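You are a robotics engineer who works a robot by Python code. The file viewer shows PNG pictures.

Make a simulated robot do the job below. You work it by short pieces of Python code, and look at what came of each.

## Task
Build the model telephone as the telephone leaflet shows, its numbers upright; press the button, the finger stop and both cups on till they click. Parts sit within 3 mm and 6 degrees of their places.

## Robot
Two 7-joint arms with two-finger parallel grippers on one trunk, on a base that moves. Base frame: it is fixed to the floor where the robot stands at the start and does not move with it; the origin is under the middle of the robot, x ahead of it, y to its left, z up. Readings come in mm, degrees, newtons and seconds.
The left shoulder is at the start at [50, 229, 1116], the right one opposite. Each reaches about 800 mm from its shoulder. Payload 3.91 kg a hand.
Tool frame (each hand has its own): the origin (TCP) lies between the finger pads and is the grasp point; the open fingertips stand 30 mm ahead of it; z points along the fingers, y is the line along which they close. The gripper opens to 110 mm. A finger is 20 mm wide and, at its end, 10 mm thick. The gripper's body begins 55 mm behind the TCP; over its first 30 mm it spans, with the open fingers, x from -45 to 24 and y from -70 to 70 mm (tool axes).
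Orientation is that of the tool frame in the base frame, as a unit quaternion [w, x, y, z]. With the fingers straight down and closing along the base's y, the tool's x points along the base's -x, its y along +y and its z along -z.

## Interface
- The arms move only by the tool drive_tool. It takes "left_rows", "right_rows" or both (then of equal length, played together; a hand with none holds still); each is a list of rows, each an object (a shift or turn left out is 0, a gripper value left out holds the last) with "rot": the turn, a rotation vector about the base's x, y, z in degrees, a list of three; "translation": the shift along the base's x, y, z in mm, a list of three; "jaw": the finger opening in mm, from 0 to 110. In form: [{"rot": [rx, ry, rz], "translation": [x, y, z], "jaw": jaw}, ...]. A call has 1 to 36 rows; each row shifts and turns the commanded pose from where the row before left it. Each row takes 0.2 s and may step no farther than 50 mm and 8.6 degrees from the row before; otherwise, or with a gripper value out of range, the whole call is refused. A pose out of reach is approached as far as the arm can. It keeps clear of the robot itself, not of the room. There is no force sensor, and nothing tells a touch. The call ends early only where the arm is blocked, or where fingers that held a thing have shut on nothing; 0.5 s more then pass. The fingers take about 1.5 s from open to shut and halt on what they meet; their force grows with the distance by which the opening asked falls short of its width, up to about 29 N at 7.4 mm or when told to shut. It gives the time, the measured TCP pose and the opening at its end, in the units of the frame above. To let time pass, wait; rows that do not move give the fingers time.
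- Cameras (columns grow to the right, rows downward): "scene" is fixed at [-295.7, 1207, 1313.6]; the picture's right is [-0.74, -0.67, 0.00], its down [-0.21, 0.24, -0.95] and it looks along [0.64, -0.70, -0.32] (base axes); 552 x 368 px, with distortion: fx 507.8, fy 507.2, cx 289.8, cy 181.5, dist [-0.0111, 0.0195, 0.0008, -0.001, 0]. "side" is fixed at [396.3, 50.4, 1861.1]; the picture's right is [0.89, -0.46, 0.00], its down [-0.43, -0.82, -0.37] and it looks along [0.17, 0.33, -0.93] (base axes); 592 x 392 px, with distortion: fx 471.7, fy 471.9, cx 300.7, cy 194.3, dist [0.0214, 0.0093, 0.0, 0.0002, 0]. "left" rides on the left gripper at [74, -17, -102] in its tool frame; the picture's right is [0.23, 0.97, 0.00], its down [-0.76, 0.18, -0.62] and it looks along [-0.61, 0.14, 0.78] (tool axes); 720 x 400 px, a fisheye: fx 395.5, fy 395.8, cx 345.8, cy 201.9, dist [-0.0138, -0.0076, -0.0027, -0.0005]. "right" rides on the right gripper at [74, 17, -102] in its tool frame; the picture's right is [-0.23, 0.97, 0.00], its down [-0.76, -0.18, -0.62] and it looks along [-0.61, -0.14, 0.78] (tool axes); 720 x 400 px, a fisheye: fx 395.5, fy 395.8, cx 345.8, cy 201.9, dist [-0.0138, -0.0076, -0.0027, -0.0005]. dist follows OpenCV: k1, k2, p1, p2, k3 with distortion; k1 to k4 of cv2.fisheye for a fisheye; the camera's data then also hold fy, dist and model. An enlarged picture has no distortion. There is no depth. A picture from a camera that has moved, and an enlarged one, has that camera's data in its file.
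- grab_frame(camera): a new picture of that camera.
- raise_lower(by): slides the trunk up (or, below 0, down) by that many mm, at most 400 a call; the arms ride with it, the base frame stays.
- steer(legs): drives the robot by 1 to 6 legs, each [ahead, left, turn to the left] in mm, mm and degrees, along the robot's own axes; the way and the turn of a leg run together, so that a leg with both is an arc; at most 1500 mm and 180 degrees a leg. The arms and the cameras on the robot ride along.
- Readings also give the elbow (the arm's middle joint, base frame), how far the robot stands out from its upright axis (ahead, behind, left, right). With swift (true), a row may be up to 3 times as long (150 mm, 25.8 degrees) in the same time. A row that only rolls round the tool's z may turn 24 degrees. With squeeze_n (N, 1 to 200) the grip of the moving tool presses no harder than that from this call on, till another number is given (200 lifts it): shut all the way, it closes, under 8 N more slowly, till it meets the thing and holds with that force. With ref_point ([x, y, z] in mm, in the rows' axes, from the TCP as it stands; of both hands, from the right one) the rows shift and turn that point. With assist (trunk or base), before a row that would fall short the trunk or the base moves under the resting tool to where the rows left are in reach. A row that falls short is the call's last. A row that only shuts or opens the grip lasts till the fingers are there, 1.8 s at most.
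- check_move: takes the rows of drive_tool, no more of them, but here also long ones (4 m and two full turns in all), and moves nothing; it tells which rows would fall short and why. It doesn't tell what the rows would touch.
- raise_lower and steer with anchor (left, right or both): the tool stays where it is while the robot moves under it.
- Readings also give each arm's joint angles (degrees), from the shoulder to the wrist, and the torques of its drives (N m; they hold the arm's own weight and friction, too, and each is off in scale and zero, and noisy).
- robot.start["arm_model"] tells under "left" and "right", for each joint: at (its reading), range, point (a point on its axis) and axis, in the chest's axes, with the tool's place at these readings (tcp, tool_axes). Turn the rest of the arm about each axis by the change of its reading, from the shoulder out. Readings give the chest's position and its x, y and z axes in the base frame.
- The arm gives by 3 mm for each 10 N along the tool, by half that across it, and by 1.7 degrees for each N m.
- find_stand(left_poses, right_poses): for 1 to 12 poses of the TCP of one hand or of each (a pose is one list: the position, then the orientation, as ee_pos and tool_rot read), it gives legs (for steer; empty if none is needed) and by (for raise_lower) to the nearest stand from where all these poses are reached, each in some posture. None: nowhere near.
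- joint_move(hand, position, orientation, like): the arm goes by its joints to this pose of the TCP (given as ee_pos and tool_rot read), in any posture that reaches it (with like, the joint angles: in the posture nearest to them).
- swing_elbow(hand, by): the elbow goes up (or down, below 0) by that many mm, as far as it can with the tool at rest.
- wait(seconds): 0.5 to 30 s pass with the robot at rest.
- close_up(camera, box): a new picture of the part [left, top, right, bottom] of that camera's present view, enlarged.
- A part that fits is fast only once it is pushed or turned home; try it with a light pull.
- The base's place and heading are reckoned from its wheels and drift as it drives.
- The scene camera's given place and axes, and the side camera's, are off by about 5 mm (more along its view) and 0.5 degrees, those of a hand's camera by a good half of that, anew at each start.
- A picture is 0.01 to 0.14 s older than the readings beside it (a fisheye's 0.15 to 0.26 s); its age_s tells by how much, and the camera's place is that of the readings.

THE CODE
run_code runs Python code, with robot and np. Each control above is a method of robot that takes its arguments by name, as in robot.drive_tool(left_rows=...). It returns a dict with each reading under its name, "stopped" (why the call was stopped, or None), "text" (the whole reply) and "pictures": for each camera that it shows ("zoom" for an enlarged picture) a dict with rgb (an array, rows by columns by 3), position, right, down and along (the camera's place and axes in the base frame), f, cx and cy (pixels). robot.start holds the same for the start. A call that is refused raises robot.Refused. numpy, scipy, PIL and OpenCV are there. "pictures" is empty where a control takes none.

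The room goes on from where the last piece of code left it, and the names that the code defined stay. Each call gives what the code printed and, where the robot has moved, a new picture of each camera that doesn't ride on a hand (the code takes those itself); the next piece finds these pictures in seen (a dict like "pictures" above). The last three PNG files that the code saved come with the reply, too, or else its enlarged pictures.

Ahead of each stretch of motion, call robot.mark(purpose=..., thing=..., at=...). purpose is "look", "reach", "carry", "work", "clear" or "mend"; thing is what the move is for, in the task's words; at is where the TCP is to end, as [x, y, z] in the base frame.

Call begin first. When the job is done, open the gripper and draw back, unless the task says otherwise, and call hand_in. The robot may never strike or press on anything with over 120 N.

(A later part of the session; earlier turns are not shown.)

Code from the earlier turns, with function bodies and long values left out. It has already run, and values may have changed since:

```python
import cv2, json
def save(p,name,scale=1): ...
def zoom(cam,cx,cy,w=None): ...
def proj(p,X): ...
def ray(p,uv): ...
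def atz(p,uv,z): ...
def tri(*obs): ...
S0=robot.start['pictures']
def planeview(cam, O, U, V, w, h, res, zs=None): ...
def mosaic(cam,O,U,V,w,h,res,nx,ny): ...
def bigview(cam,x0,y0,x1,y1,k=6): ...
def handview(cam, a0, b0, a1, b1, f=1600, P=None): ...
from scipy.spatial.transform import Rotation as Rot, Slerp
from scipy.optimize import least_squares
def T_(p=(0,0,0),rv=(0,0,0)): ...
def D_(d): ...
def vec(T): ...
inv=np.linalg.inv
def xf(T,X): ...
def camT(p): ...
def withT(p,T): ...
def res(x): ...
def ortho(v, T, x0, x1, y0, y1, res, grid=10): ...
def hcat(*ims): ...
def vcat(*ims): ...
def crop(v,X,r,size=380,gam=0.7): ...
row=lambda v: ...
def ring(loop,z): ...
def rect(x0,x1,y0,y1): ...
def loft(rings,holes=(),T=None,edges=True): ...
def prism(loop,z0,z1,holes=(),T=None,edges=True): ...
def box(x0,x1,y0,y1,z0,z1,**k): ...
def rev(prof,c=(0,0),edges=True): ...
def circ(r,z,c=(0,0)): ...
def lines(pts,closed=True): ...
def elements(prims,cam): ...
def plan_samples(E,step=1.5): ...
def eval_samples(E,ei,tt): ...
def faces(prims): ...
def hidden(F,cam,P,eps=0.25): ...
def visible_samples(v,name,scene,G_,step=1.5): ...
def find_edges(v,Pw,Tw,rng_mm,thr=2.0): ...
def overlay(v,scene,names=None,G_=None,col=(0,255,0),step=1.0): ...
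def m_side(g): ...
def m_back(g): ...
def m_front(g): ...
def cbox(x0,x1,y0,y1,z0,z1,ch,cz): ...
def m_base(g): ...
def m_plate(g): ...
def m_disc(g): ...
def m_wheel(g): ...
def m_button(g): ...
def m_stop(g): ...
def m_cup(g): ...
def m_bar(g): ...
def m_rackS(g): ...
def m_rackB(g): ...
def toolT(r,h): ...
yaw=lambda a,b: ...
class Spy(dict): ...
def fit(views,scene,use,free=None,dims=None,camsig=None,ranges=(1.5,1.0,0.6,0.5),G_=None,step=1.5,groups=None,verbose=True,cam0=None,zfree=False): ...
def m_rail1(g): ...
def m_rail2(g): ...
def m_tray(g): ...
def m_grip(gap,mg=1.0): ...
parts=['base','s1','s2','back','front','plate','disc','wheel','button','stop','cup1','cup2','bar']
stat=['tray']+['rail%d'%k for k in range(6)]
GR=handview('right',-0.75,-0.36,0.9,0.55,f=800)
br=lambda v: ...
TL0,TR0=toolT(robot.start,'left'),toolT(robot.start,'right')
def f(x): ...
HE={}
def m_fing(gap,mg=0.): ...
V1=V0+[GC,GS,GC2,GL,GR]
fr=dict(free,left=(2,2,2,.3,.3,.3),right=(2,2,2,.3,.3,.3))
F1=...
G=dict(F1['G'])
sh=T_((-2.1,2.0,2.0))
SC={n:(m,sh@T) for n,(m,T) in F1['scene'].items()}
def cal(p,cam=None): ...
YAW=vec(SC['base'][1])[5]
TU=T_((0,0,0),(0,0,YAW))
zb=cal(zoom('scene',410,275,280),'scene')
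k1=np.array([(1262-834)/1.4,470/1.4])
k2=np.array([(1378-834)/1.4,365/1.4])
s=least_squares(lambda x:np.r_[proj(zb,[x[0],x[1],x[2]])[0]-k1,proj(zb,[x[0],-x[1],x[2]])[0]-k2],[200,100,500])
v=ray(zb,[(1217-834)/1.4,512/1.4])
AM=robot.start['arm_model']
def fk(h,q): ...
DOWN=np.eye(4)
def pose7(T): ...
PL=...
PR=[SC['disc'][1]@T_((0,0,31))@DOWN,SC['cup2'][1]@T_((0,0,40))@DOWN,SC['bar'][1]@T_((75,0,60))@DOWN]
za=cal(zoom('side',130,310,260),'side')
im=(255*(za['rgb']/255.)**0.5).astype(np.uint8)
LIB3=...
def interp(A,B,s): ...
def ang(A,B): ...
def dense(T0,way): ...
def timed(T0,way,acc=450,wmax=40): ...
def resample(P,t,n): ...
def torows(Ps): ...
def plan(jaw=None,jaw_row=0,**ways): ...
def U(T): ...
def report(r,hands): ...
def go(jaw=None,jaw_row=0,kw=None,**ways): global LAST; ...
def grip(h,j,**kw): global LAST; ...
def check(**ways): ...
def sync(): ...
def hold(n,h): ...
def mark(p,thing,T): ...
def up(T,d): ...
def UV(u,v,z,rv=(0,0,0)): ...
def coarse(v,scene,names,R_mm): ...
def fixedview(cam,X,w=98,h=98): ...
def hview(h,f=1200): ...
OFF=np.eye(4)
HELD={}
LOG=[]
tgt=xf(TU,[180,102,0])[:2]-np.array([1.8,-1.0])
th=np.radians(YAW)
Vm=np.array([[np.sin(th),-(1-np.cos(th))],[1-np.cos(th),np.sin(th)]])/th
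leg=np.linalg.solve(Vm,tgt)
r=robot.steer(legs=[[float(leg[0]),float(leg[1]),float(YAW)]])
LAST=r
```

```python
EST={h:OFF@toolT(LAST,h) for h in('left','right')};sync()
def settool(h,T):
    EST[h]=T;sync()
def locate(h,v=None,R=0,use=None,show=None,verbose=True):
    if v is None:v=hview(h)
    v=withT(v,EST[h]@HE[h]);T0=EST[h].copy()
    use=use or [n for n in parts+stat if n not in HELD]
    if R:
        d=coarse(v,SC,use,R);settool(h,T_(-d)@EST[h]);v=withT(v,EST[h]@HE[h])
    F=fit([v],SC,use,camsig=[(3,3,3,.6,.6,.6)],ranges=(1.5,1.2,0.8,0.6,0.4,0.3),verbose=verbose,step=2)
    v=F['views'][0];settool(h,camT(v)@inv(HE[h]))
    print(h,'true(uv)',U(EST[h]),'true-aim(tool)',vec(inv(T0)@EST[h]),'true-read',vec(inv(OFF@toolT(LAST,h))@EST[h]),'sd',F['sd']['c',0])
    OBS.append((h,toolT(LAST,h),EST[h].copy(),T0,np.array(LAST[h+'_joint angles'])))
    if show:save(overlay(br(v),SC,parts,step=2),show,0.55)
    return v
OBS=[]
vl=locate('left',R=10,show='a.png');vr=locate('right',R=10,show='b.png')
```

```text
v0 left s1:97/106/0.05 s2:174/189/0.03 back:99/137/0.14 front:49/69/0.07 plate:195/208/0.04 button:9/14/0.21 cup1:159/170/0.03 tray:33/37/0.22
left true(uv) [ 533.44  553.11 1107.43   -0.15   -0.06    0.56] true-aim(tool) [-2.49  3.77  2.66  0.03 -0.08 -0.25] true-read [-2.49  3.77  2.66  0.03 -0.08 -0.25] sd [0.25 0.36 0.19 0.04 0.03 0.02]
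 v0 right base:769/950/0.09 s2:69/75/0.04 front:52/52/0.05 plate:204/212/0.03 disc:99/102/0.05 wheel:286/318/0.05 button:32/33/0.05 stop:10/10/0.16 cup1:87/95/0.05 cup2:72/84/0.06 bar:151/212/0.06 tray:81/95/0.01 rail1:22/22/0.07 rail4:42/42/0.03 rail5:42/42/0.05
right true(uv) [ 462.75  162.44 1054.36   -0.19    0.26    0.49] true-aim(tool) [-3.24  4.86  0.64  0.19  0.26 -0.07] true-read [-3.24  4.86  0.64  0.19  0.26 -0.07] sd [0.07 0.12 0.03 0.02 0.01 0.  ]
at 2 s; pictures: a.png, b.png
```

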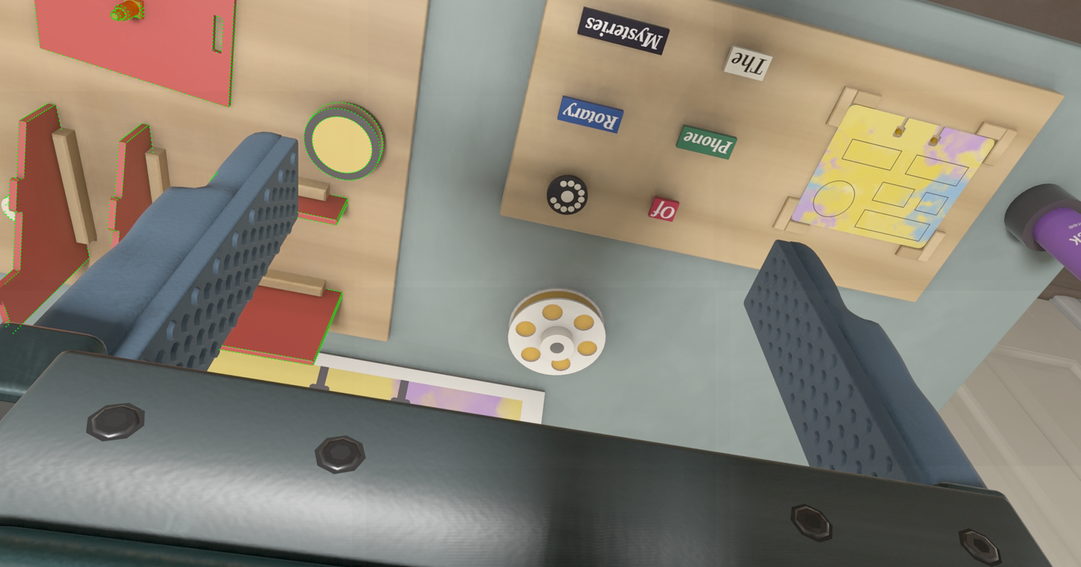

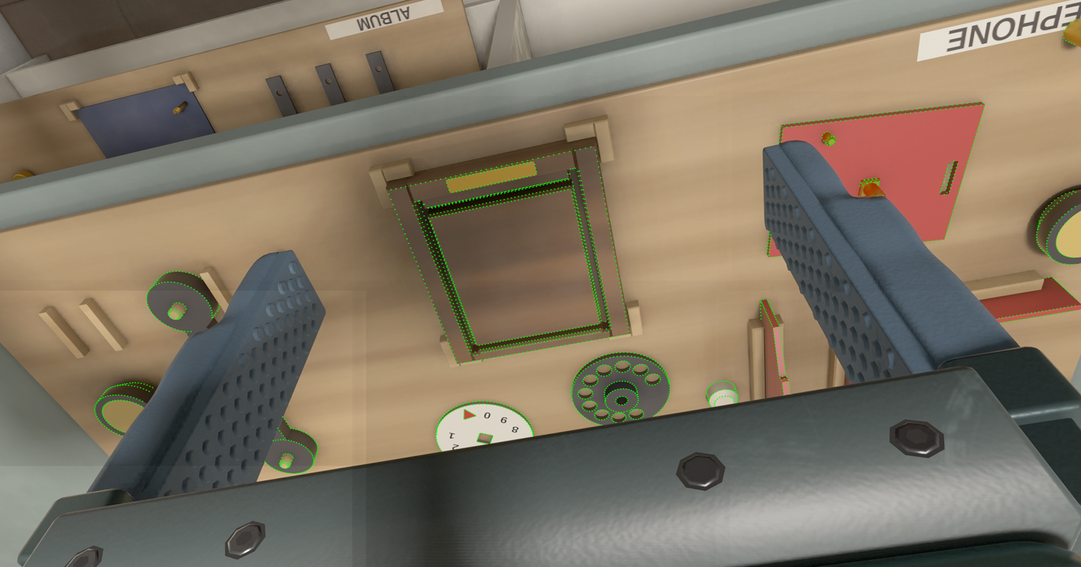

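```python
W0=[withT(v,sh@camT(w)) for v,w in zip(V1,F1['views'])]
S_={n:x for n,x in SC.items()}
S_['left2'],S_['right2']=SC['left'],SC['right']
for h in('left','right'):S_[h]=(m_fing(110),sh@F1['scene'][h][1])
# grippers of the other moment must not hide things: handle by per-view exclusion
_vs=visible_samples
def visible_samples(v,name,scene,G_,step=1.5):
    return _vs(v,name,{n:x for n,x in scene.items() if n not in v.get('absent',())},G_,step)
for v in W0:v['absent']=['left2','right2'];v['skip']=list(v.get('skip',[]))+v['absent']
W0[5]['skip']+=['left']
W1=[dict(vl,absent=['left','right'],skip=['left','right','left2','right2']),dict(vr,absent=['left','right'],skip=['left','right','left2','right2'])]
fr2=dict(fr);fr2.pop('base')
dims2={k:0.3 for k in G if k not in('Z','tT','gw','gcz','wL','wH','gy','bd','sq','sqh','rz1','padc')}
big=(5,5,5,1,1,1)
F2=fit(W0+W1,S_,parts+stat+['left','right'],fr2,dims2,[big]*4+[0,1,0,2,3]+[big]*2,ranges=(1,0.8,0.6,0.5,0.4,0.3))
for i in(0,1,2,3,9,10):print(F2['x']['c',i],F2['sd']['c',i])
print({k:round(float(F2['G'][k]),2) for k in G if abs(F2['G'][k]-G[k])>0.06})
print({n:F2['x']['p',n][[0,1,5]].round(2).tolist() for n in fr2})
for h,i in(('left',2),('right',3)):print(h,vec(inv(HE[h])@inv(F2['scene'][h][1])@camT(F2['views'][i])))
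```

```text
v0 scene base:580/732/0.07 s1:296/304/0.05 s2:278/285/0.04 back:170/211/0.04 front:133/147/0.04 plate:380/432/0.03 disc:175/181/0.07 wheel:333/382/0.08 stop:48/63/0.05 cup1:218/261/0.06 cup2:185/266/0.11 bar:343/406/0.05 tray:139/233/0.14 rail0:63/68/0.07 rail1:44/68/0.25 rail2:34/54/0.15 rail3:49/54/0.07 rail4:34/54/0.12 rail5:28/54/0.03
 v1 side base:914/1066/0.07 s1:302/308/0.04 s2:297/308/0.03 back:187/212/0.06 front:138/149/0.09 plate:404/468/0.05 disc:173/185/0.04 wheel:413/461/0.05 button:94/104/0.04 stop:56/69/0.09 cup1:209/222/0.03 cup2:184/222/0.04 bar:411/471/0.05 tray:180/216/0.05 rail0:68/68/0.05 rail1:68/68/0.04 rail2:54/54/0.01 rail3:54/54/0.03 rail4:54/54/0.01 rail5:54/54/0.03
 v2 left base:582/613/0.06 s1:217/220/0.06 s2:165/199/0.04 back:90/123/0.05 front:133/150/0.06 plate:389/426/0.05 disc:66/69/0.02 wheel:418/457/0.04 button:81/104/0.03 stop:58/69/0.05 cup1:193/202/0.03 bar:38/44/0.02 tray:152/153/0.04 rail0:68/68/0.05 rail1:12/12/0.02 left:222/222/0.04
 v3 right base:263/295/0.14 s1:297/301/0.03 s2:288/297/0.04 back:74/76/0.15 front:74/79/0.10 plate:395/456/0.03 button:89/98/0.08 bar:55/64/0.07 tray:47/52/0.07 rail0:43/43/0.06 rail1:23/23/0.06 right:207/229/0.09
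 v4 scene left:193/222/0.10
 v5 side 
 v6 scene right:159/222/0.07
 v7 left left:239/244/0.04
 v8 right right:234/246/0.09
 v9 left s1:123/129/0.05 s2:217/230/0.03 back:103/144/0.11 front:48/70/0.07 plate:218/234/0.04 button:14/19/0.10 cup1:203/218/0.03 tray:36/36/0.11
 v10 right base:804/982/0.08 s2:97/105/0.04 front:61/61/0.05 plate:242/253/0.02 disc:132/138/0.04 wheel:393/441/0.04 button:73/82/0.05 stop:12/13/0.12 cup1:111/122/0.03 cup2:118/140/0.04 bar:256/294/0.04 tray:84/100/0.01 rail1:38/38/0.06 rail4:54/54/0.03 rail5:54/54/0.04
[-0.24 -0.04  0.32 -0.    0.01 -0.  ] [0.4  0.17 0.3  0.01 0.02 0.01]
[-0.27  0.53  0.22  0.03  0.02  0.  ] [0.41 0.6  0.2  0.03 0.02 0.02]
[-0.12  0.13  0.08  0.01  0.01  0.01] [0.11 0.13 0.11 0.01 0.01 0.01]
[ 0.15 -0.01  0.05 -0.   -0.01  0.  ] [0.15 0.14 0.15 0.01 0.02 0.01]
[-0.13  0.2   0.09  0.02  0.    0.01] [0.28 0.4  0.23 0.05 0.04 0.02]
[ 0.01 -0.03  0.12 -0.01  0.    0.01] [0.1  0.13 0.08 0.02 0.01 0.01]
{'g0': -55.36, 'ly': 25.14, 'cr': 16.15, 'pgH': 8.88, 'lb0': 231.11, 'lb1': 351.23, 'rz0': -55.61, 'scz': -64.27}
{'s1': [0.03, -0.04, -0.01], 's2': [0.01, -0.03, -0.01], 'back': [0.02, -0.06, 0.0], 'front': [0.07, -0.05, -0.03], 'plate': [0.07, -0.04, -0.01], 'disc': [0.0, 0.01, 0.02], 'wheel': [-0.01, 0.01, 0.01], 'button': [0.03, -0.0, 0.0], 'stop': [0.09, -0.02, 0.0], 'cup1': [0.08, -0.02, 0.0], 'cup2': [-0.05, 0.05, 0.0], 'bar': [-0.01, 0.05, -0.01], 'tray': [0.03, 0.05, 0.0], 'rail0': [0.04, 0.03, -0.01], 'rail1': [-0.02, 0.05, -0.03], 'rail2': [-0.02, 0.06, -0.01], 'rail3': [-0.03, 0.06, -0.01], 'rail4': [-0.03, 0.08, -0.03], 'rail5': [-0.02, 0.09, -0.08], 'left': [-0.23, -0.07, -0.03], 'right': [-0.09, 0.13, 0.0]}
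left [ 0.07  0.09 -0.12  0.04 -0.02  0.02]
right [-0.    0.03 -0.09 -0.   -0.    0.  ]
at 2 s; pictures: none, as the robot has not moved
```

```python
G=dict(F2['G'])
for n in parts+stat:SC[n]=F2['scene'][n]
CAMT={'scene':camT(F2['views'][0]),'side':camT(F2['views'][1])}
for h,i,j in(('left',2,9),('right',3,10)):
    HE[h]=inv(F2['scene'][h][1])@camT(F2['views'][i]);EST[h]=camT(F2['views'][j])@inv(HE[h])
Ry=T_((0,0,0),(0,0,0.13))
OFF=T_(np.mean([EST[h][:3,3]-(Ry@toolT(LAST,h))[:3,3] for h in EST],0))@Ry;sync();print(vec(OFF))
GSIDE=T_((6.5,0,68))@DOWN
g2=SC['s2'][1]@GSIDE;hv=up(g2,38)
via=TU@T_((-25,0,85))@inv(TU)@hv
stb=UV(530,-130,1040,(0,0,15))
c=check(left=[via,hv],right=[interp(EST['right'],stb,.5),stb]);print(c.keys())
```

```text
[ 2.79  4.11 -1.79  0.    0.    0.13]
left hand would fall short: row 1, 2 (row 1: joint 1, 2 at its end (1 is at the shoulder); short by 23.0 mm and 0.0 degrees; another posture of the arm reaches the last pose; with assist the robot looks for a place from which the rows are in reach)
dict_keys(['stopped', 'text', 'left hand would fall short', 'pictures'])
at 2 s; pictures: scene, side
```

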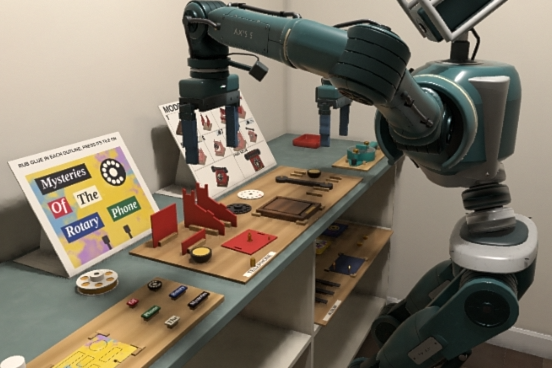

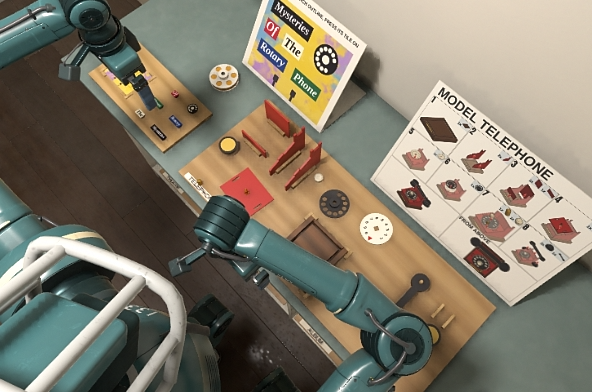

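```python
def chestT(r=None):
    r=r or LAST;T=np.eye(4);R=np.array(r['chest axes']).T;u,s,v=np.linalg.svd(R);T[:3,:3]=u@v;T[:3,3]=r['chest position'];return OFF@T
def ik(h,T,q0,elz=None,it=60,pull=0.03):
    Tc=inv(chestT())@T;q=np.array(q0,float);rg=np.array(AM[h]['range']);mid=rg.mean(1);hw=(rg[:,1]-rg[:,0])/2
    for k in range(it):
        Tq,p,a=fk(h,q);e=np.r_[(Tc[:3,3]-Tq[:3,3])/300,Rot.from_matrix(Tc[:3,:3]@Tq[:3,:3].T).as_rotvec()]
        J=np.r_[np.cross(a,Tq[:3,3]-p).T/300,a.T];Ji=J.T@inv(J@J.T+1e-4*np.eye(6))
        z=-pull*8*((q-mid)/hw)**5 if k<it-5 else np.zeros(7)
        dq=Ji@e+(np.eye(7)-Ji@J)@z;dq*=min(1,0.3/max(abs(dq).max(),1e-9));q=np.clip(q+np.degrees(dq),rg[:,0]+1,rg[:,1]-1)
    Tq,p,a=fk(h,q)
    return q,np.linalg.norm(Tq[:3,3]-Tc[:3,3]),xf(inv(TU)@chestT(),p[3])
def follow(h,q,seq,T0=None):
    for n,T in seq:
        if T0 is not None:
            for s in np.linspace(0,1,8)[1:-1]:q,_,_=ik(h,interp(T0,T,s),q,it=12)
        q,e,el=ik(h,T,q,it=30);T0=T;print('%-12s'%n,np.round(q),'err %.1f'%e,'elbow',np.round(el))
    return q
B=SC['base'][1]
xs=(G['g0']+G['g1'])/2
def seats():
    B=SC['base'][1];S={}
    S['s2']=B@T_((xs,-45,6));S['s1']=B@T_((xs,45,6));S['back']=B@T_((G['gb'],0,6));S['front']=B@T_((G['gf'],0,6))
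    S['plate']=B@T_((xs-57.5,0,6+G['wF']),(0,-25,0))@T_((G['tabc'],0,0))
    S['bar']=B@T_((xs-57.5+G['nc'],0,6+G['nz']+12),(0,0,90))@T_((0,0,0),(180,0,0))
    return S
SE=seats();P_=SE['plate']
Y=lambda z,a:T_((0,0,z),(0,0,a))@DOWN
def seqL(wy,ww):
    return [('s2 hov',hv),('s2',g2),('s2 put',SE['s2']@GSIDE),('s1',SC['s1'][1]@GSIDE),('s1 put',SE['s1']@GSIDE),('back',SC['back'][1]@Y(88,wy)),('back put',SE['back']@Y(88,wy)),('back high',SE['back']@Y(200,wy)),('front',SC['front'][1]@Y(47,wy)),('front put',SE['front']@Y(47,wy)),
    ('plate',SC['plate'][1]@Y(38,0)),('plate put',P_@Y(38,0)),('wheel',SC['wheel'][1]@Y(35,ww)),('mid',UV(660,150,950)),('wheel put',P_@T_((0,0,7),(0,0,55))@Y(35,ww)),('button',UV(747,240,840)),('button put',P_@Y(53,0)),('stop',UV(531,428,845)),('stop put',P_@T_((-34,-28.6,0))@Y(45,0)),
    ('cup1',UV(644,453,845)),('cup1 put',UV(581,-99,857,(0,0,-30))),('handover',UV(600,130,1060,(-90,0,0))),('bar put',UV(641,122,927,(0,0,-90)))]
q0,e,el=ik('left',hv,[85,20,70,60,100,-90,30]);print(q0,e,el)
follow('left',q0,seqL(-90,30));
```

```text
[ 89.02  28.61 -90.5   74.78  89.46 -88.85  45.66] 2.604892696897332e-13 [ 507.73  472.41 1109.46]
s2 hov       [ 90.  29. -92.  75.  91. -88.  46.] err 0.0 elbow [ 508.  472. 1115.]
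s2           [ 85.  28. -91.  74.  87. -85.  45.] err 0.0 elbow [ 508.  471. 1091.]
s2 put       [ 89.   8. -96.  89.  89. -84.  80.] err 0.0 elbow [ 536.  367. 1105.]
s1           [ 85.  35. -91.  75.  87. -85.  40.] err 0.0 elbow [ 490.  504. 1091.]
s1 put       [ 89.  24. -96. 101.  88. -83.  76.] err 0.0 elbow [ 517.  451. 1107.]
back         [ 86.  36. -89.  59.  88. -88. -68.] err 0.0 elbow [ 488.  507. 1098.]
back put     [ 91.  14. -95.  84.  91. -85. -20.] err 0.0 elbow [ 533.  395. 1116.]
back high    [105.  13. -95.  82. 105. -91. -22.] err 0.0 elbow [ 523.  392. 1193.]
front        [ 81.  50. -90.  85.  85. -83. -55.] err 0.0 elbow [ 437.  566. 1082.]
front put    [ 87.  18. -98. 107.  84. -82.  -1.] err 0.0 elbow [ 527.  418. 1094.]
plate        [ 79.  53. -92. 111.  80. -83.  53.] err 0.0 elbow [ 425.  576. 1076.]
plate put    [  92.   17. -101.  120.   62.  -86.  105.] err 0.0 elbow [ 528.  414. 1122.]
wheel        [ 81.  13. -91.  65.  84. -84. -34.] err 0.0 elbow [ 530.  390. 1068.]
mid          [ 97.  18. -95.  86.  97. -87.  67.] err 0.0 elbow [ 525.  419. 1151.]
wheel put    [  55.   13.  -67.  120.   36. -114.  166.] err 4.9 elbow [481. 394. 944.]
button       [ 80.  21. -89.  65.  82. -84.  44.] err 0.0 elbow [ 519.  433. 1063.]
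button put   [  95.   17. -101.  121.   65.  -86.  107.] err 0.0 elbow [ 528.  413. 1139.]
stop         [ 71.  75. -86. 123.  79. -81.  48.] err 0.0 elbow [ 318.  635. 1085.]
stop put     [  93.   10. -103.  121.   62.  -88.  113.] err 0.0 elbow [ 536.  375. 1124.]
cup1         [ 77.  61. -87.  96.  83. -82.  34.] err 0.0 elbow [ 387.  603. 1078.]
cup1 put     [ 80. -22. -92.  52.  81. -87.  47.] err 36.5 elbow [ 504.  207. 1066.]
handover     [ 35.  27. -26. 111. 110. -58.  44.] err 0.0 elbow [401. 473. 894.]
bar put      [ 94.  15. -95.  88.  94. -86. -18.] err 0.0 elbow [ 531.  401. 1135.]
at 2 s; pictures: none, as the robot has not moved
```

```python
via=TU@T_((-15,0,80))@inv(TU)@hv
qv,e,el=ik('left',via,q0);print(qv,e,el)
qa=np.array(LAST['left_joint angles'])
for s in np.linspace(0,1,9):
    T,p,_=fk('left',qa+(qv-qa)*s);print(U(chestT()@T),xf(inv(TU)@chestT(),p[3]))
```

```text
[101.62  29.95 -95.77  78.16  99.86 -92.15  47.36] 2.4158453015843406e-13 [ 499.18  478.97 1168.59]
[ 533.46  554.44 1106.89   -0.05   -0.02    0.59] [ 244.14  619.56 1246.53]
[ 528.86  585.55 1066.56   -9.8    -1.49   10.84] [ 227.75  640.01 1190.97]
[ 541.52  584.35 1017.92  -19.09   -0.64   16.65] [ 236.44  648.84 1134.38]
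[570.49 552.72 975.26 -26.25   1.95  18.2 ] [ 268.35  645.71 1087.22]
[607.98 497.81 948.43 -29.81   5.23  16.2 ] [ 317.45  630.9  1058.17]
[644.42 430.64 940.07 -28.83   7.88  11.89] [ 374.81  605.29 1052.59]
[673.83 363.71 946.98 -23.1    8.52   6.79] [ 430.22  570.25 1071.7 ]
[696.4  308.31 964.82 -13.15   6.1    2.42] [ 474.13  527.5  1112.5 ]
[716.74 271.91 993.2    0.     0.     0.01] [ 499.18  478.97 1168.59]
at 2 s; pictures: none, as the robot has not moved
```

```python
via0=UV(675,320,1065)
qv,e,el=ik('left',via0,q0);print(qv,e,el)
print(min(U(chestT()@fk('left',qa+(qv-qa)*s)[0])[2] for s in np.linspace(0,1,9)))
mark('reach','first side wall',g2)
p=pose7(inv(OFF)@via0)
r=robot.joint_move(hand='left',position=p[:3],orientation=p[3:],like=[float(x) for x in qv]);LAST=r;print(r['text'])
EST['left']=via0.copy();sync()
vl=locate('left',R=5)
via=TU@T_((-4,0,55))@inv(TU)@hv
c=check(left=[via,hv,g2,up(g2,40),up(SE['s2']@GSIDE,30),SE['s2']@GSIDE],right=[interp(EST['right'],stb,.5),stb,stb,stb,stb,stb])
```

```text
[113.17  39.58 -98.46  87.12 107.47 -97.35  46.81] 2.5579538487363607e-13 [ 457.93  523.32 1210.72]
993.3616808815701
clock: 6.5
left_ee_pos: [556.5, 490.0, 1067.2]
left_tool_rot: [0.0, -0.139, 0.99, -0.003]
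left_finger_gap: 110.0
left_joint angles: [110.3, 40.0, -94.1, 87.2, 105.5, -99.5, 47.3]
left_joint torques: [13.53, -1.58, 5.88, -0.93, -0.03, 0.23, 0.05]
left_elbow: [296.6, 629.2, 1203.0]
right_ee_pos: [396.6, 282.1, 1055.3]
right_tool_rot: [0.0, -0.144, 0.99, 0.0]
right_finger_gap: 109.9
right_joint angles: [94.4, 2.2, -69.0, 108.8, -78.5, 108.4, -70.7]
right_joint torques: [10.48, 1.03, 6.14, 0.52, 0.05, 0.18, 0.0]
right_elbow: [549.5, 37.9, 1147.8]
trunk travel left (down, up): [-336.0, 167.0]
robot x, y, heading: [142.5, 153.8, 16.6]
stands out: [545.0, 295.0, 478.0, 295.0]
chest position: [140.3, 150.8, 1115.0]
chest axes: [[0.9586, 0.2846, 0.0], [-0.2846, 0.9586, 0.0], [0.0, 0.0, 1.0]]
 v0 left s1:227/232/0.04 s2:200/233/0.04 back:168/196/0.08 front:123/134/0.11 disc:85/88/0.03 wheel:274/302/0.05 button:65/75/0.03 cup1:93/94/0.04 tray:32/32/0.09
left true(uv) [ 673.38  316.49 1066.5    -0.26    0.07   -0.06] true-aim(tool) [ 1.62 -3.51 -1.5   0.26  0.07  0.06] true-read [ 0.43 -4.35 -1.06 -0.08  0.03  0.05] sd [0.09 0.28 0.12 0.05 0.01 0.01]
every row is in reach
at 7 s; pictures: scene, side, 160_zoom.png, 161_zoom.png, 162_zoom.png
```

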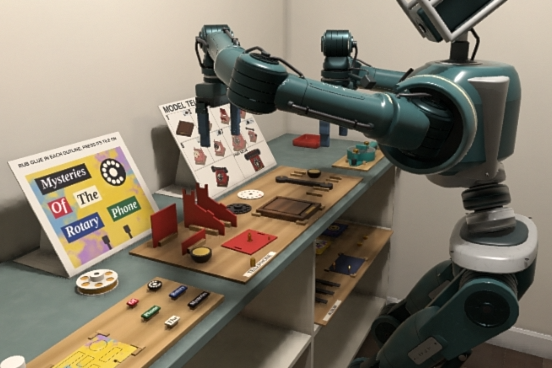

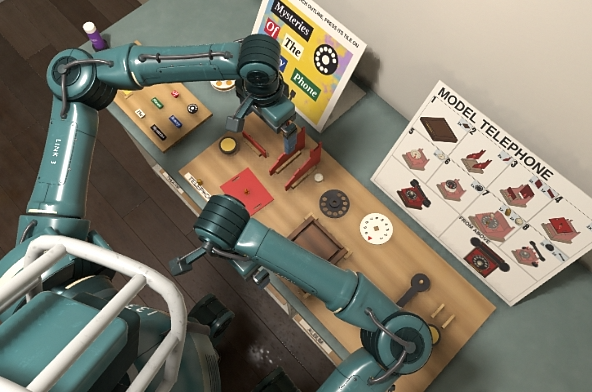

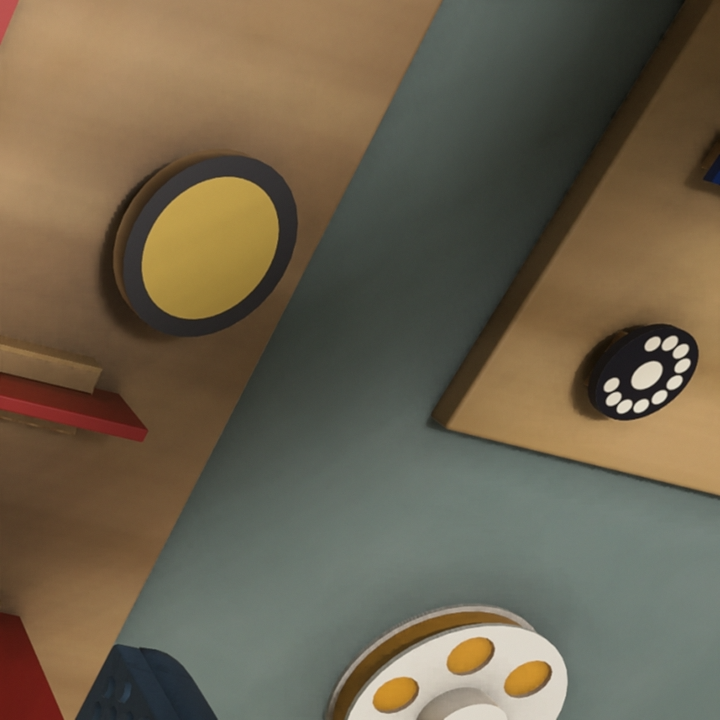

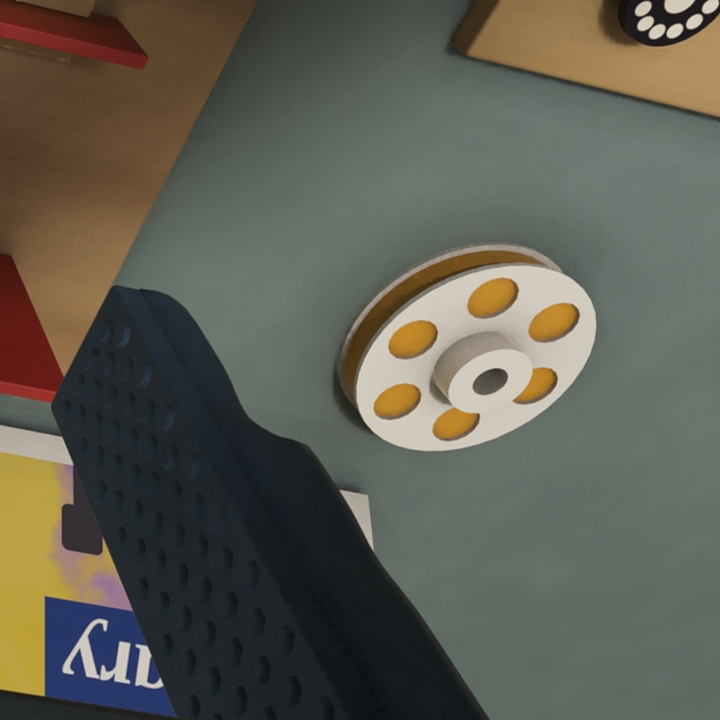

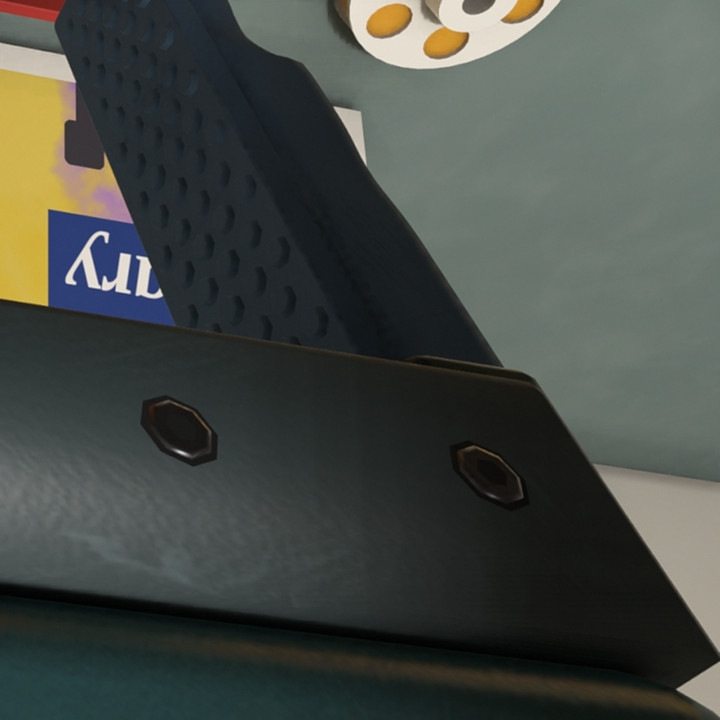

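```python
def blank(): save(np.zeros((8,8,3),np.uint8),'z.png')
mark('reach','first side wall',g2)
go(jaw={'left':24},left=[(via,160,35),(hv,90)],right=[(stb,200)])
vl=locate('left',R=4,show='a.png')
```

```text
rows 10
left t=9.0 read(uv) [733.7  275.37 910.41   0.13   0.1   -0.13] read-aim(tool) [-1.96  3.46  2.79 -0.13  0.1   0.14] gap 24.2 q [  95.   28. -100.   74.   96.  -83.   45.] stopped: None
right t=9.0 read(uv) [ 530.72 -126.76 1039.91    0.1    -0.13   14.97] read-aim(tool) [-1.53  2.94  0.09 -0.08 -0.14  0.03] gap 109.9 q [  96.   62.  -73.  125.  -74.  106. -129.] stopped: None
 v0 left s1:126/128/0.03 s2:172/172/0.04 back:197/198/0.09 front:80/85/0.06 wheel:203/219/0.06 button:67/74/0.02 tray:10/15/0.14
left true(uv) [730.99 270.82 912.26   0.12   0.12  -0.17] true-aim(tool) [ 0.75 -1.09  0.94 -0.12  0.12  0.19] true-read [ 2.71 -4.55 -1.85  0.01  0.02  0.05] sd [0.06 0.14 0.06 0.04 0.02 0.01]
at 9 s; pictures: scene, side, a.png
```

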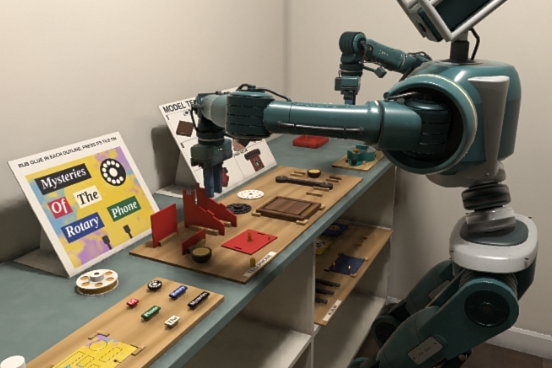

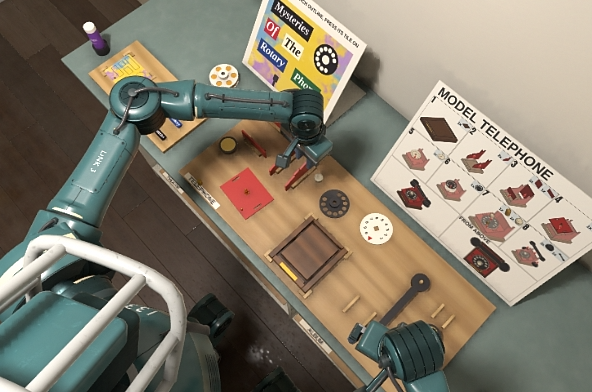

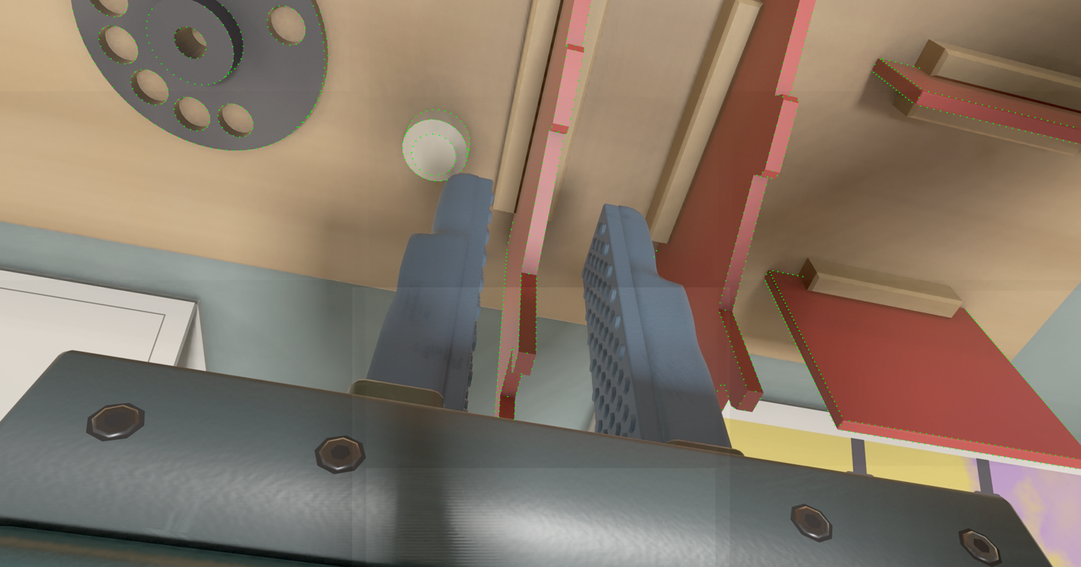

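```python
Ff=fit([vl],SC,['left'],{'left':(1,1,1,.05,.05,.05)},dict(padd=1),ranges=(1.2,.8,.5,.3,.2));print(Ff['x'],Ff['G']['padd'])
def updOFF():
    global OFF
    OFF=T_(np.mean([o[2][:3,3]-(Ry@o[1])[:3,3] for o in OBS],0))@Ry
updOFF()
go(left=[(g2,70)])
vl=locate('left',show='a.png')
```

```text
v0 left left:196/202/0.05
{('p', 'left'): array([ 0.22,  0.2 , -0.19, -0.03,  0.01, -0.01]), ('g', 'padd'): array([-0.3])} 0.650870855506037
rows 4
left t=10.2 read(uv) [731.96 273.42 874.31   0.32  -0.16   0.33] read-aim(tool) [-0.22  1.5   0.89 -0.32 -0.16 -0.32] gap 24.2 q [  91.   28. -101.   74.   94.  -80.   45.] stopped: None
 v0 left s1:100/104/0.03 s2:114/114/0.03 back:94/97/0.12 front:55/60/0.06 wheel:222/243/0.05 button:47/55/0.02 tray:8/9/0.05
left true(uv) [731.91 272.19 875.71   0.36  -0.32   0.41] true-aim(tool) [-0.18  0.27 -0.51 -0.36 -0.32 -0.4 ] true-read [ 0.04 -1.22 -1.41 -0.04 -0.16 -0.08] sd [0.06 0.13 0.05 0.04 0.02 0.01]
at 10 s; pictures: scene, side, a.png
```

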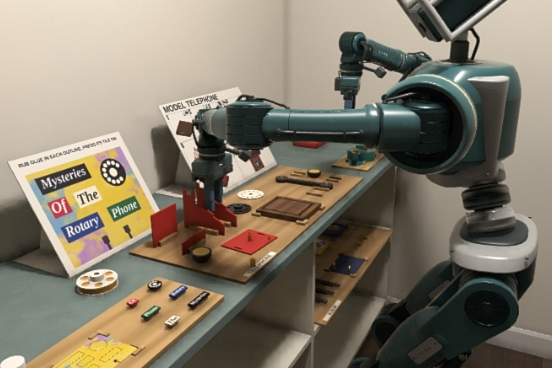

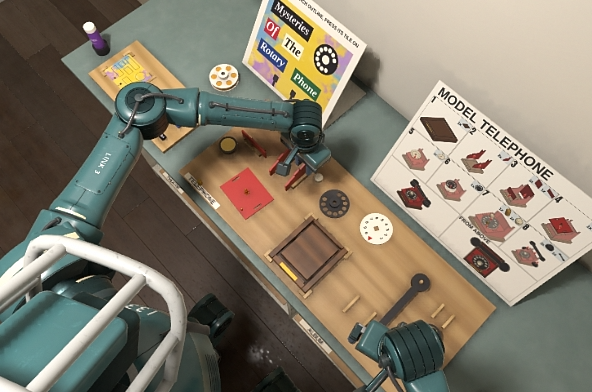

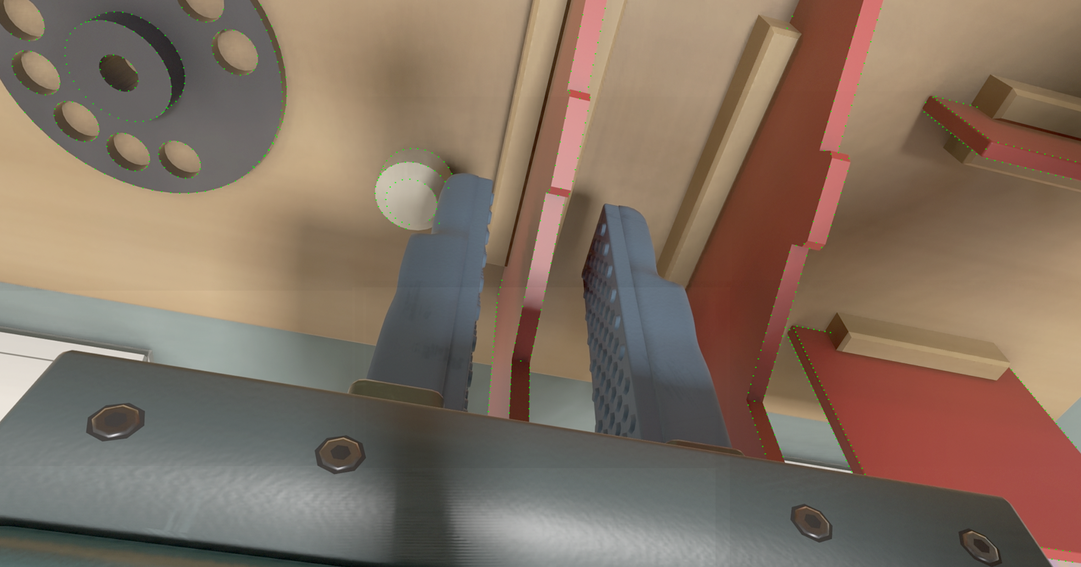

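```python
# error bookkeeping: ERR = true - commanded (world translation, world rotvec)
def dW(A,B): return np.r_[B[:3,3]-A[:3,3],Rot.from_matrix(B[:3,:3]@A[:3,:3].T).as_rotvec(degrees=True)]
def addW(T,d):
    Q=T.copy();Q[:3,3]+=d[:3];Q[:3,:3]=Rot.from_rotvec(d[3:],degrees=True).as_matrix()@T[:3,:3];return Q
def uv6(d): return np.r_[TU[:3,:3].T@d[:3],TU[:3,:3].T@d[3:]]
EH={'left':list(np.cumsum([dW(o[3],o[2]) for o in OBS[2:]],0)),'right':[]}
ERR={'left':EH['left'][-1].copy(),'right':np.zeros(6)}
def settool(h,T):
    ERR[h]=ERR[h]+dW(EST[h],T);EST[h]=T;sync()
def measure(h,obj=(),fixed=(),at=None,R=0,Robj=0,show=None,sig=(2,2,2,2,2,2),use=None,groups=None,verbose=False,v=None,ranges=(1.3,1.0,0.7,0.5,0.35,0.3)):
    """locate hand h and the free parts obj"""
    global VW,FL
    T0=EST[h].copy();obj={n:sig for n in obj} if not isinstance(obj,dict) else obj;groups=groups or {}
    if v is None:VW=[hview(h)]+[fixedview(c,at if at is not None else SC[list(obj)[0]][1][:3,3]) for c in fixed]
    else:VW=v
    Tr=EST[h].copy();Tr[:3,:3]=(OFF@toolT(LAST,h))[:3,:3];settool(h,Tr)
    VW[0]=withT(VW[0],EST[h]@HE[h]);use=use or parts+stat
    if R:settool(h,T_(-coarse(VW[0],SC,[n for n in use if n not in HELD and n not in obj],R))@EST[h]);VW[0]=withT(VW[0],EST[h]@HE[h])
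    sc=dict(SC)
    if Robj:
        for n in obj:
            fam=[n]+[c for c,p in groups.items() if p==n];d=coarse(VW[0],sc,fam,Robj)
            for c in fam:sc[c]=(sc[c][0],T_(d)@sc[c][1])
    use=[n for n in use if n in obj or n in groups or n not in HELD]
    F=fit(VW,sc,use,obj,camsig=[(3,3,3,.25,.25,.25)]+[(.1,.1,.1,.005,.005,.005)]*(len(VW)-1),ranges=ranges,verbose=verbose,step=1.5,groups=groups);FL=F
    VW=F['views'];settool(h,camT(VW[0])@inv(HE[h]))
    for n in list(obj)+list(groups):
        SC[n]=F['scene'][n]
        if n in HELD:hold(n,HELD[n][0])
    if v is None:EH[h].append(ERR[h].copy());OBS.append((h,toolT(LAST,h),EST[h].copy(),T0,np.array(LAST[h+'_joint angles'])))
    print(h,'true',U(EST[h]),'miss',uv6(dW(T0,EST[h])),'ERR',uv6(ERR[h]),'sd',F['sd']['c',0][:3])
    for n in obj:
        print('  ',n,'uv',vec(inv(TU)@SC[n][1]),'sd',F['sd']['p',n],'hits',['%d/%d'%((abs(b['r'])/b['ppm']<0.3).sum(),b['N']) for b in F['blocks'] if b['n']==n])
        if n in HELD:print('     in hand',vec(DOWN@HELD[n][1]))
    if show:
        ims=[cv2.resize(overlay(br(VW[0]),SC,parts,step=2)[:800,300:1700],None,fx=.55,fy=.55,interpolation=cv2.INTER_AREA)]+[cv2.resize(overlay(br(w),SC,parts,step=3),(440,440),interpolation=cv2.INTER_AREA) for w in VW[1:]]
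        save(hcat(*ims),show)
    else:blank()
def tomean(h,k=0.7):
    if len(EH[h])>=2:
        m=np.mean(EH[h][-10:],0);settool(h,addW(EST[h],k*(m-ERR[h])))
def toolfor(n,T): return T@inv(HELD[n][1])
grip('left',0)
hold('s2','left')
measure('left',['s2'],['scene','side'],at=xf(SC['s2'][1],[0,0,45]),show='a.png')
```

```text
left t=10.9 read(uv) [732.02 273.29 874.21   0.32  -0.16   0.33] read-aim(tool) [-0.11  1.09  1.51  0.04  0.16  0.08] gap 3.7 q [  91.   28. -101.   74.   94.  -80.   45.] stopped: None
left true [731.7  271.93 875.28   0.27  -0.19   0.19] miss [-0.21 -0.26 -0.44 -0.09  0.13 -0.22] ERR [-2.41 -4.59  0.63  0.12 -0.   -0.07] sd [0.08 0.12 0.05]
   s2 uv [725.18 272.03 807.18   0.03   0.02   0.11] sd [0.06 0.18 0.06 0.17 0.07 0.11] hits ['75/78', '182/203', '127/133']
     in hand [ -6.75  -0.19 -68.08  -0.23   0.21  -0.07]
at 11 s; pictures: scene, side, a.png
```

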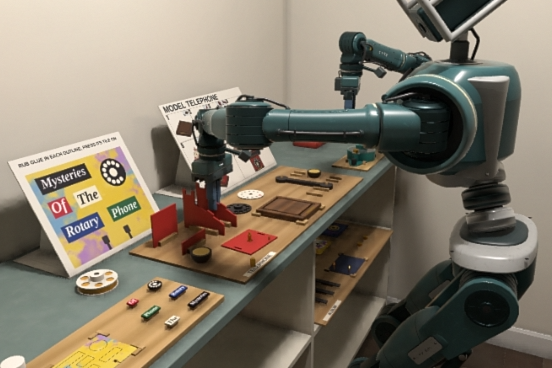

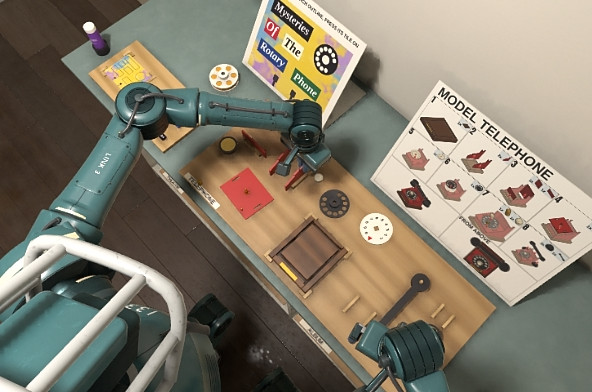

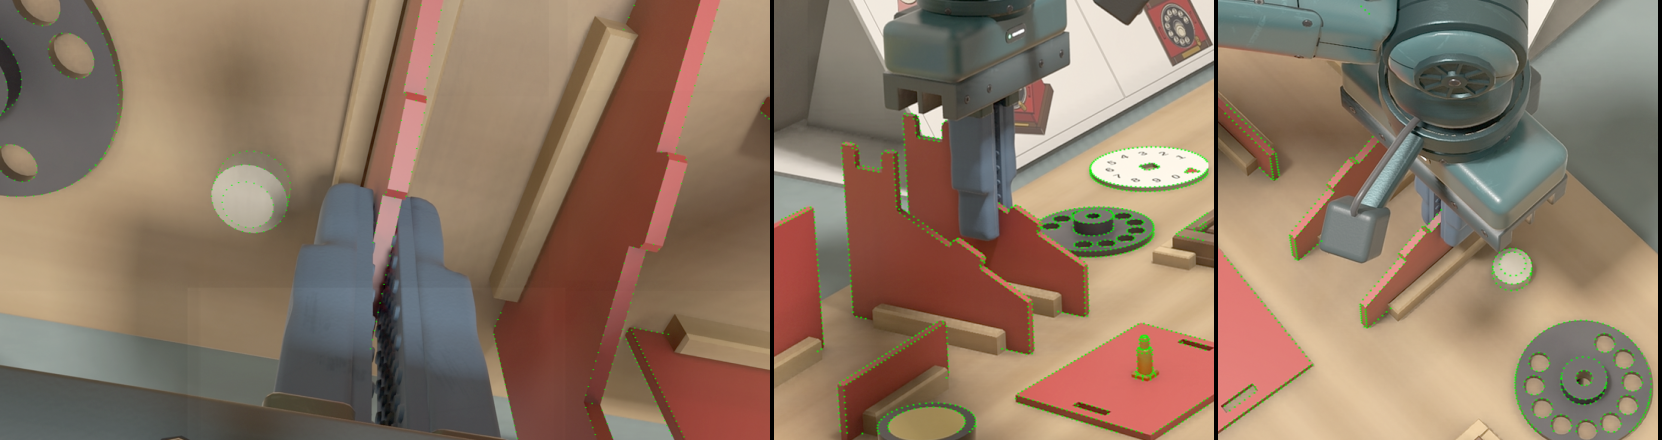

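```python
def settle(s=0.5):
    global LAST
    LAST=robot.wait(seconds=s);sync()
SE=seats()
t=toolfor('s2',SE['s2']);mark('carry','first side wall',t)
cur=EST['left'].copy()
go(left=[(up(cur,16),50),(up(cur,52),110,32),(up(t,48),180,25),(up(t,14),60)]);settle()
measure('left',{'s2':(1,1,1,1,1,1)},['scene','side'],at=xf(SC['s2'][1],[0,20,25]),R=2.5,show='a.png',verbose=True)
print('to seat',vec(inv(SE['s2'])@SC['s2'][1]))
```

```text
rows 13
left t=13.9 read(uv) [609.75  77.92 894.81   0.32  -0.16   0.33] read-aim(tool) [-2.99  1.19  0.51 -0.09  0.05 -0.25] gap 3.7 q [  94.    8. -100.   89.   94.  -81.   80.] stopped: None
 v0 left base:303/320/0.06 s1:3/4/0.10 s2:97/100/0.03 plate:19/19/0.03 disc:50/50/0.03 wheel:184/187/0.03 bar:59/60/0.05 rail0:29/29/0.08
 v1 scene base:608/695/0.07 s2:241/267/0.04 plate:149/173/0.09 disc:130/132/0.06 wheel:109/120/0.13 cup2:192/266/0.08 bar:185/221/0.05 tray:13/43/0.43 rail0:21/31/0.06 rail1:41/68/0.26 rail2:6/12/0.42 rail3:30/31/0.10 rail4:33/54/0.11 rail5:29/44/0.13
 v2 side base:453/574/0.07 s2:44/146/0.17 disc:37/44/0.08 tray:0/6/0.55 rail0:34/34/0.10
left true [607.64  76.79 895.66   0.29  -0.2    0.2 ] miss [0.88 0.07 0.36 0.05 0.01 0.13] ERR [-1.53 -4.52  0.99  0.17  0.01  0.06] sd [0.07 0.1  0.04]
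   s2 uv [601.19  76.98 827.53   0.14   0.03   0.19] sd [0.07 0.06 0.05 0.07 0.06 0.07] hits ['97/100', '241/267', '44/146']
     in hand [ -6.68  -0.12 -68.11  -0.14   0.23  -0.01]
to seat [ 0.93  0.18 14.32  0.14  0.03  0.19]
at 14 s; pictures: scene, side, a.png
```

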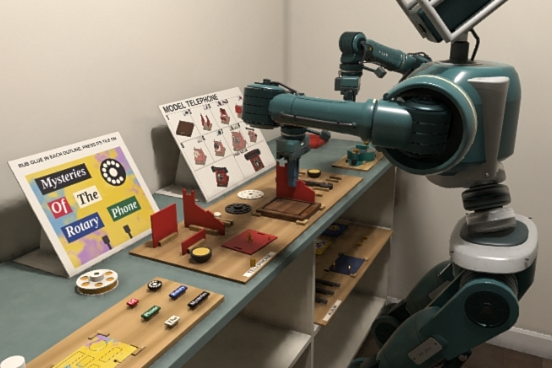

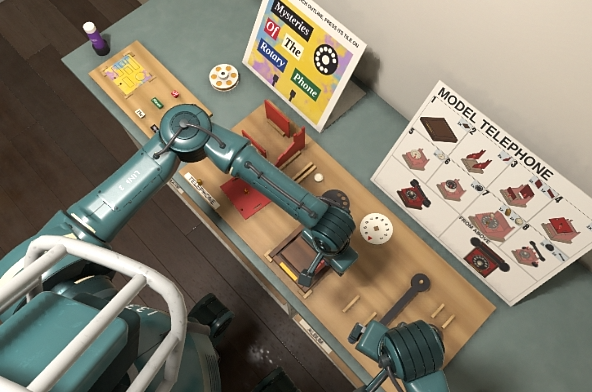

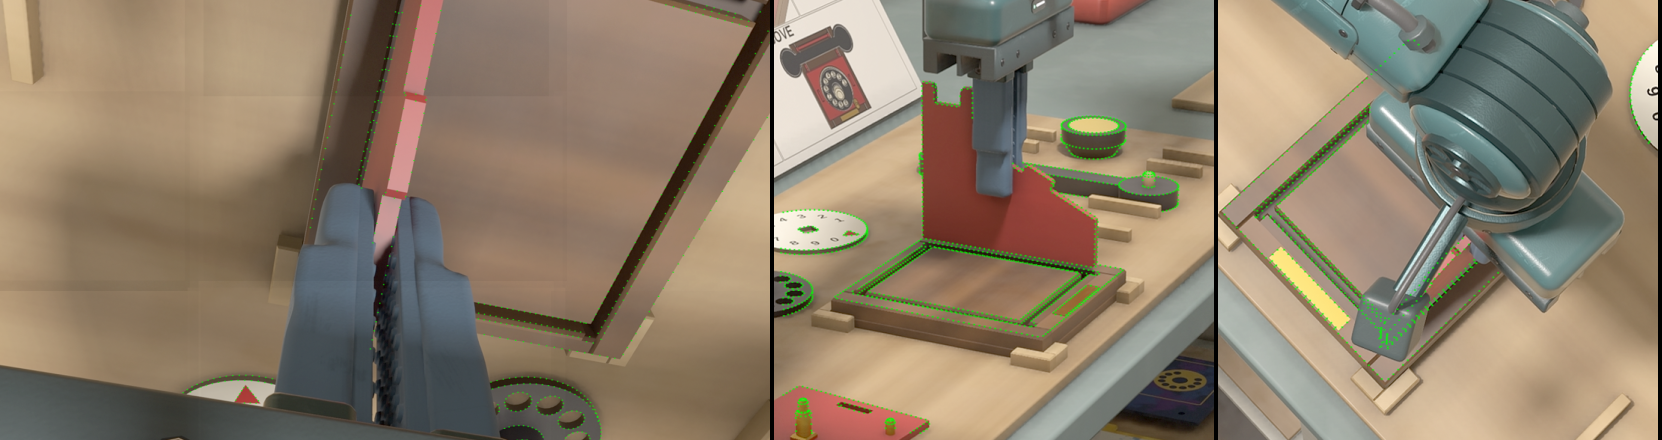

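```python
def m_hand(gap,h):
    f=m_fing(gap);c=HE[h][:3,3]
    def m(g): return f(g)+[rev([(44,-240),(44,-135)],edges=False),box(-16,16,-16,16,-32,-2,T=HE[h],edges=False)]
    return m
def m_arm(a,b):
    d=b-a;L=np.linalg.norm(d);z=d/L;x=np.cross([0,0,1],z);x/=np.linalg.norm(x);T=np.eye(4);T[:3,:3]=np.c_[x,np.cross(z,x),z];T[:3,3]=a
    return (lambda g:[rev([(46,-40),(40,L)],edges=False)]),T
def sync():
    for h in('left','right'):
        SC[h]=(m_hand(LAST[h+'_finger_gap'],h),EST[h].copy())
        SC[h+'arm']=m_arm(xf(OFF,LAST[h+'_elbow']),xf(EST[h],[0,0,-190]))
    for n,(h,T) in HELD.items():SC[n]=(SC[n][0],EST[h]@T)
t=toolfor('s2',SE['s2'])
go(left=[(up(t,11.5),15,1),(t,18)]);settle()
measure('left',{'s2':(1,1,1,1,1,1),'base':(.5,.5,0,0,0,.3)},['scene','side'],at=xf(SC['s2'][1],[0,20,25]),R=1.5,show='a.png')
SE=seats();print('to seat',vec(inv(SE['s2'])@SC['s2'][1]),LAST['left_joint torques'])
```

```text
rows 5
left t=15.8 read(uv) [607.21  79.59 880.91  -0.16  -0.32   0.22] read-aim(tool) [-0.55  2.83  0.44  0.31 -0.1  -0.2 ] gap 3.7 q [  94.    8. -102.   90.   93.  -78.   80.] stopped: None
left true [606.09  77.03 881.63  -0.13  -0.33   0.15] miss [-0.57  0.28  0.29 -0.27 -0.11  0.14] ERR [-2.11 -4.25  1.27 -0.1  -0.09  0.19] sd [0.1  0.13 0.05]
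   s2 uv [599.77  76.77 813.44  -0.2   -0.11   0.11] sd [0.09 0.24 0.06 0.23 0.08 0.11] hits ['77/80', '189/204', '36/48']
     in hand [ -6.71  -0.1  -68.15  -0.08   0.23  -0.04]
   base uv [597.52 121.8  807.2    0.     0.     0.  ] sd [0.04 0.04 0.   0.   0.   0.03] hits ['347/365', '517/614', '369/401']
to seat [-0.37 -0.03  0.24 -0.2  -0.11  0.11] [14.72, -0.82, 6.12, 0.42, -0.03, 0.17, 0.03]
at 16 s; pictures: scene, side, a.png
```

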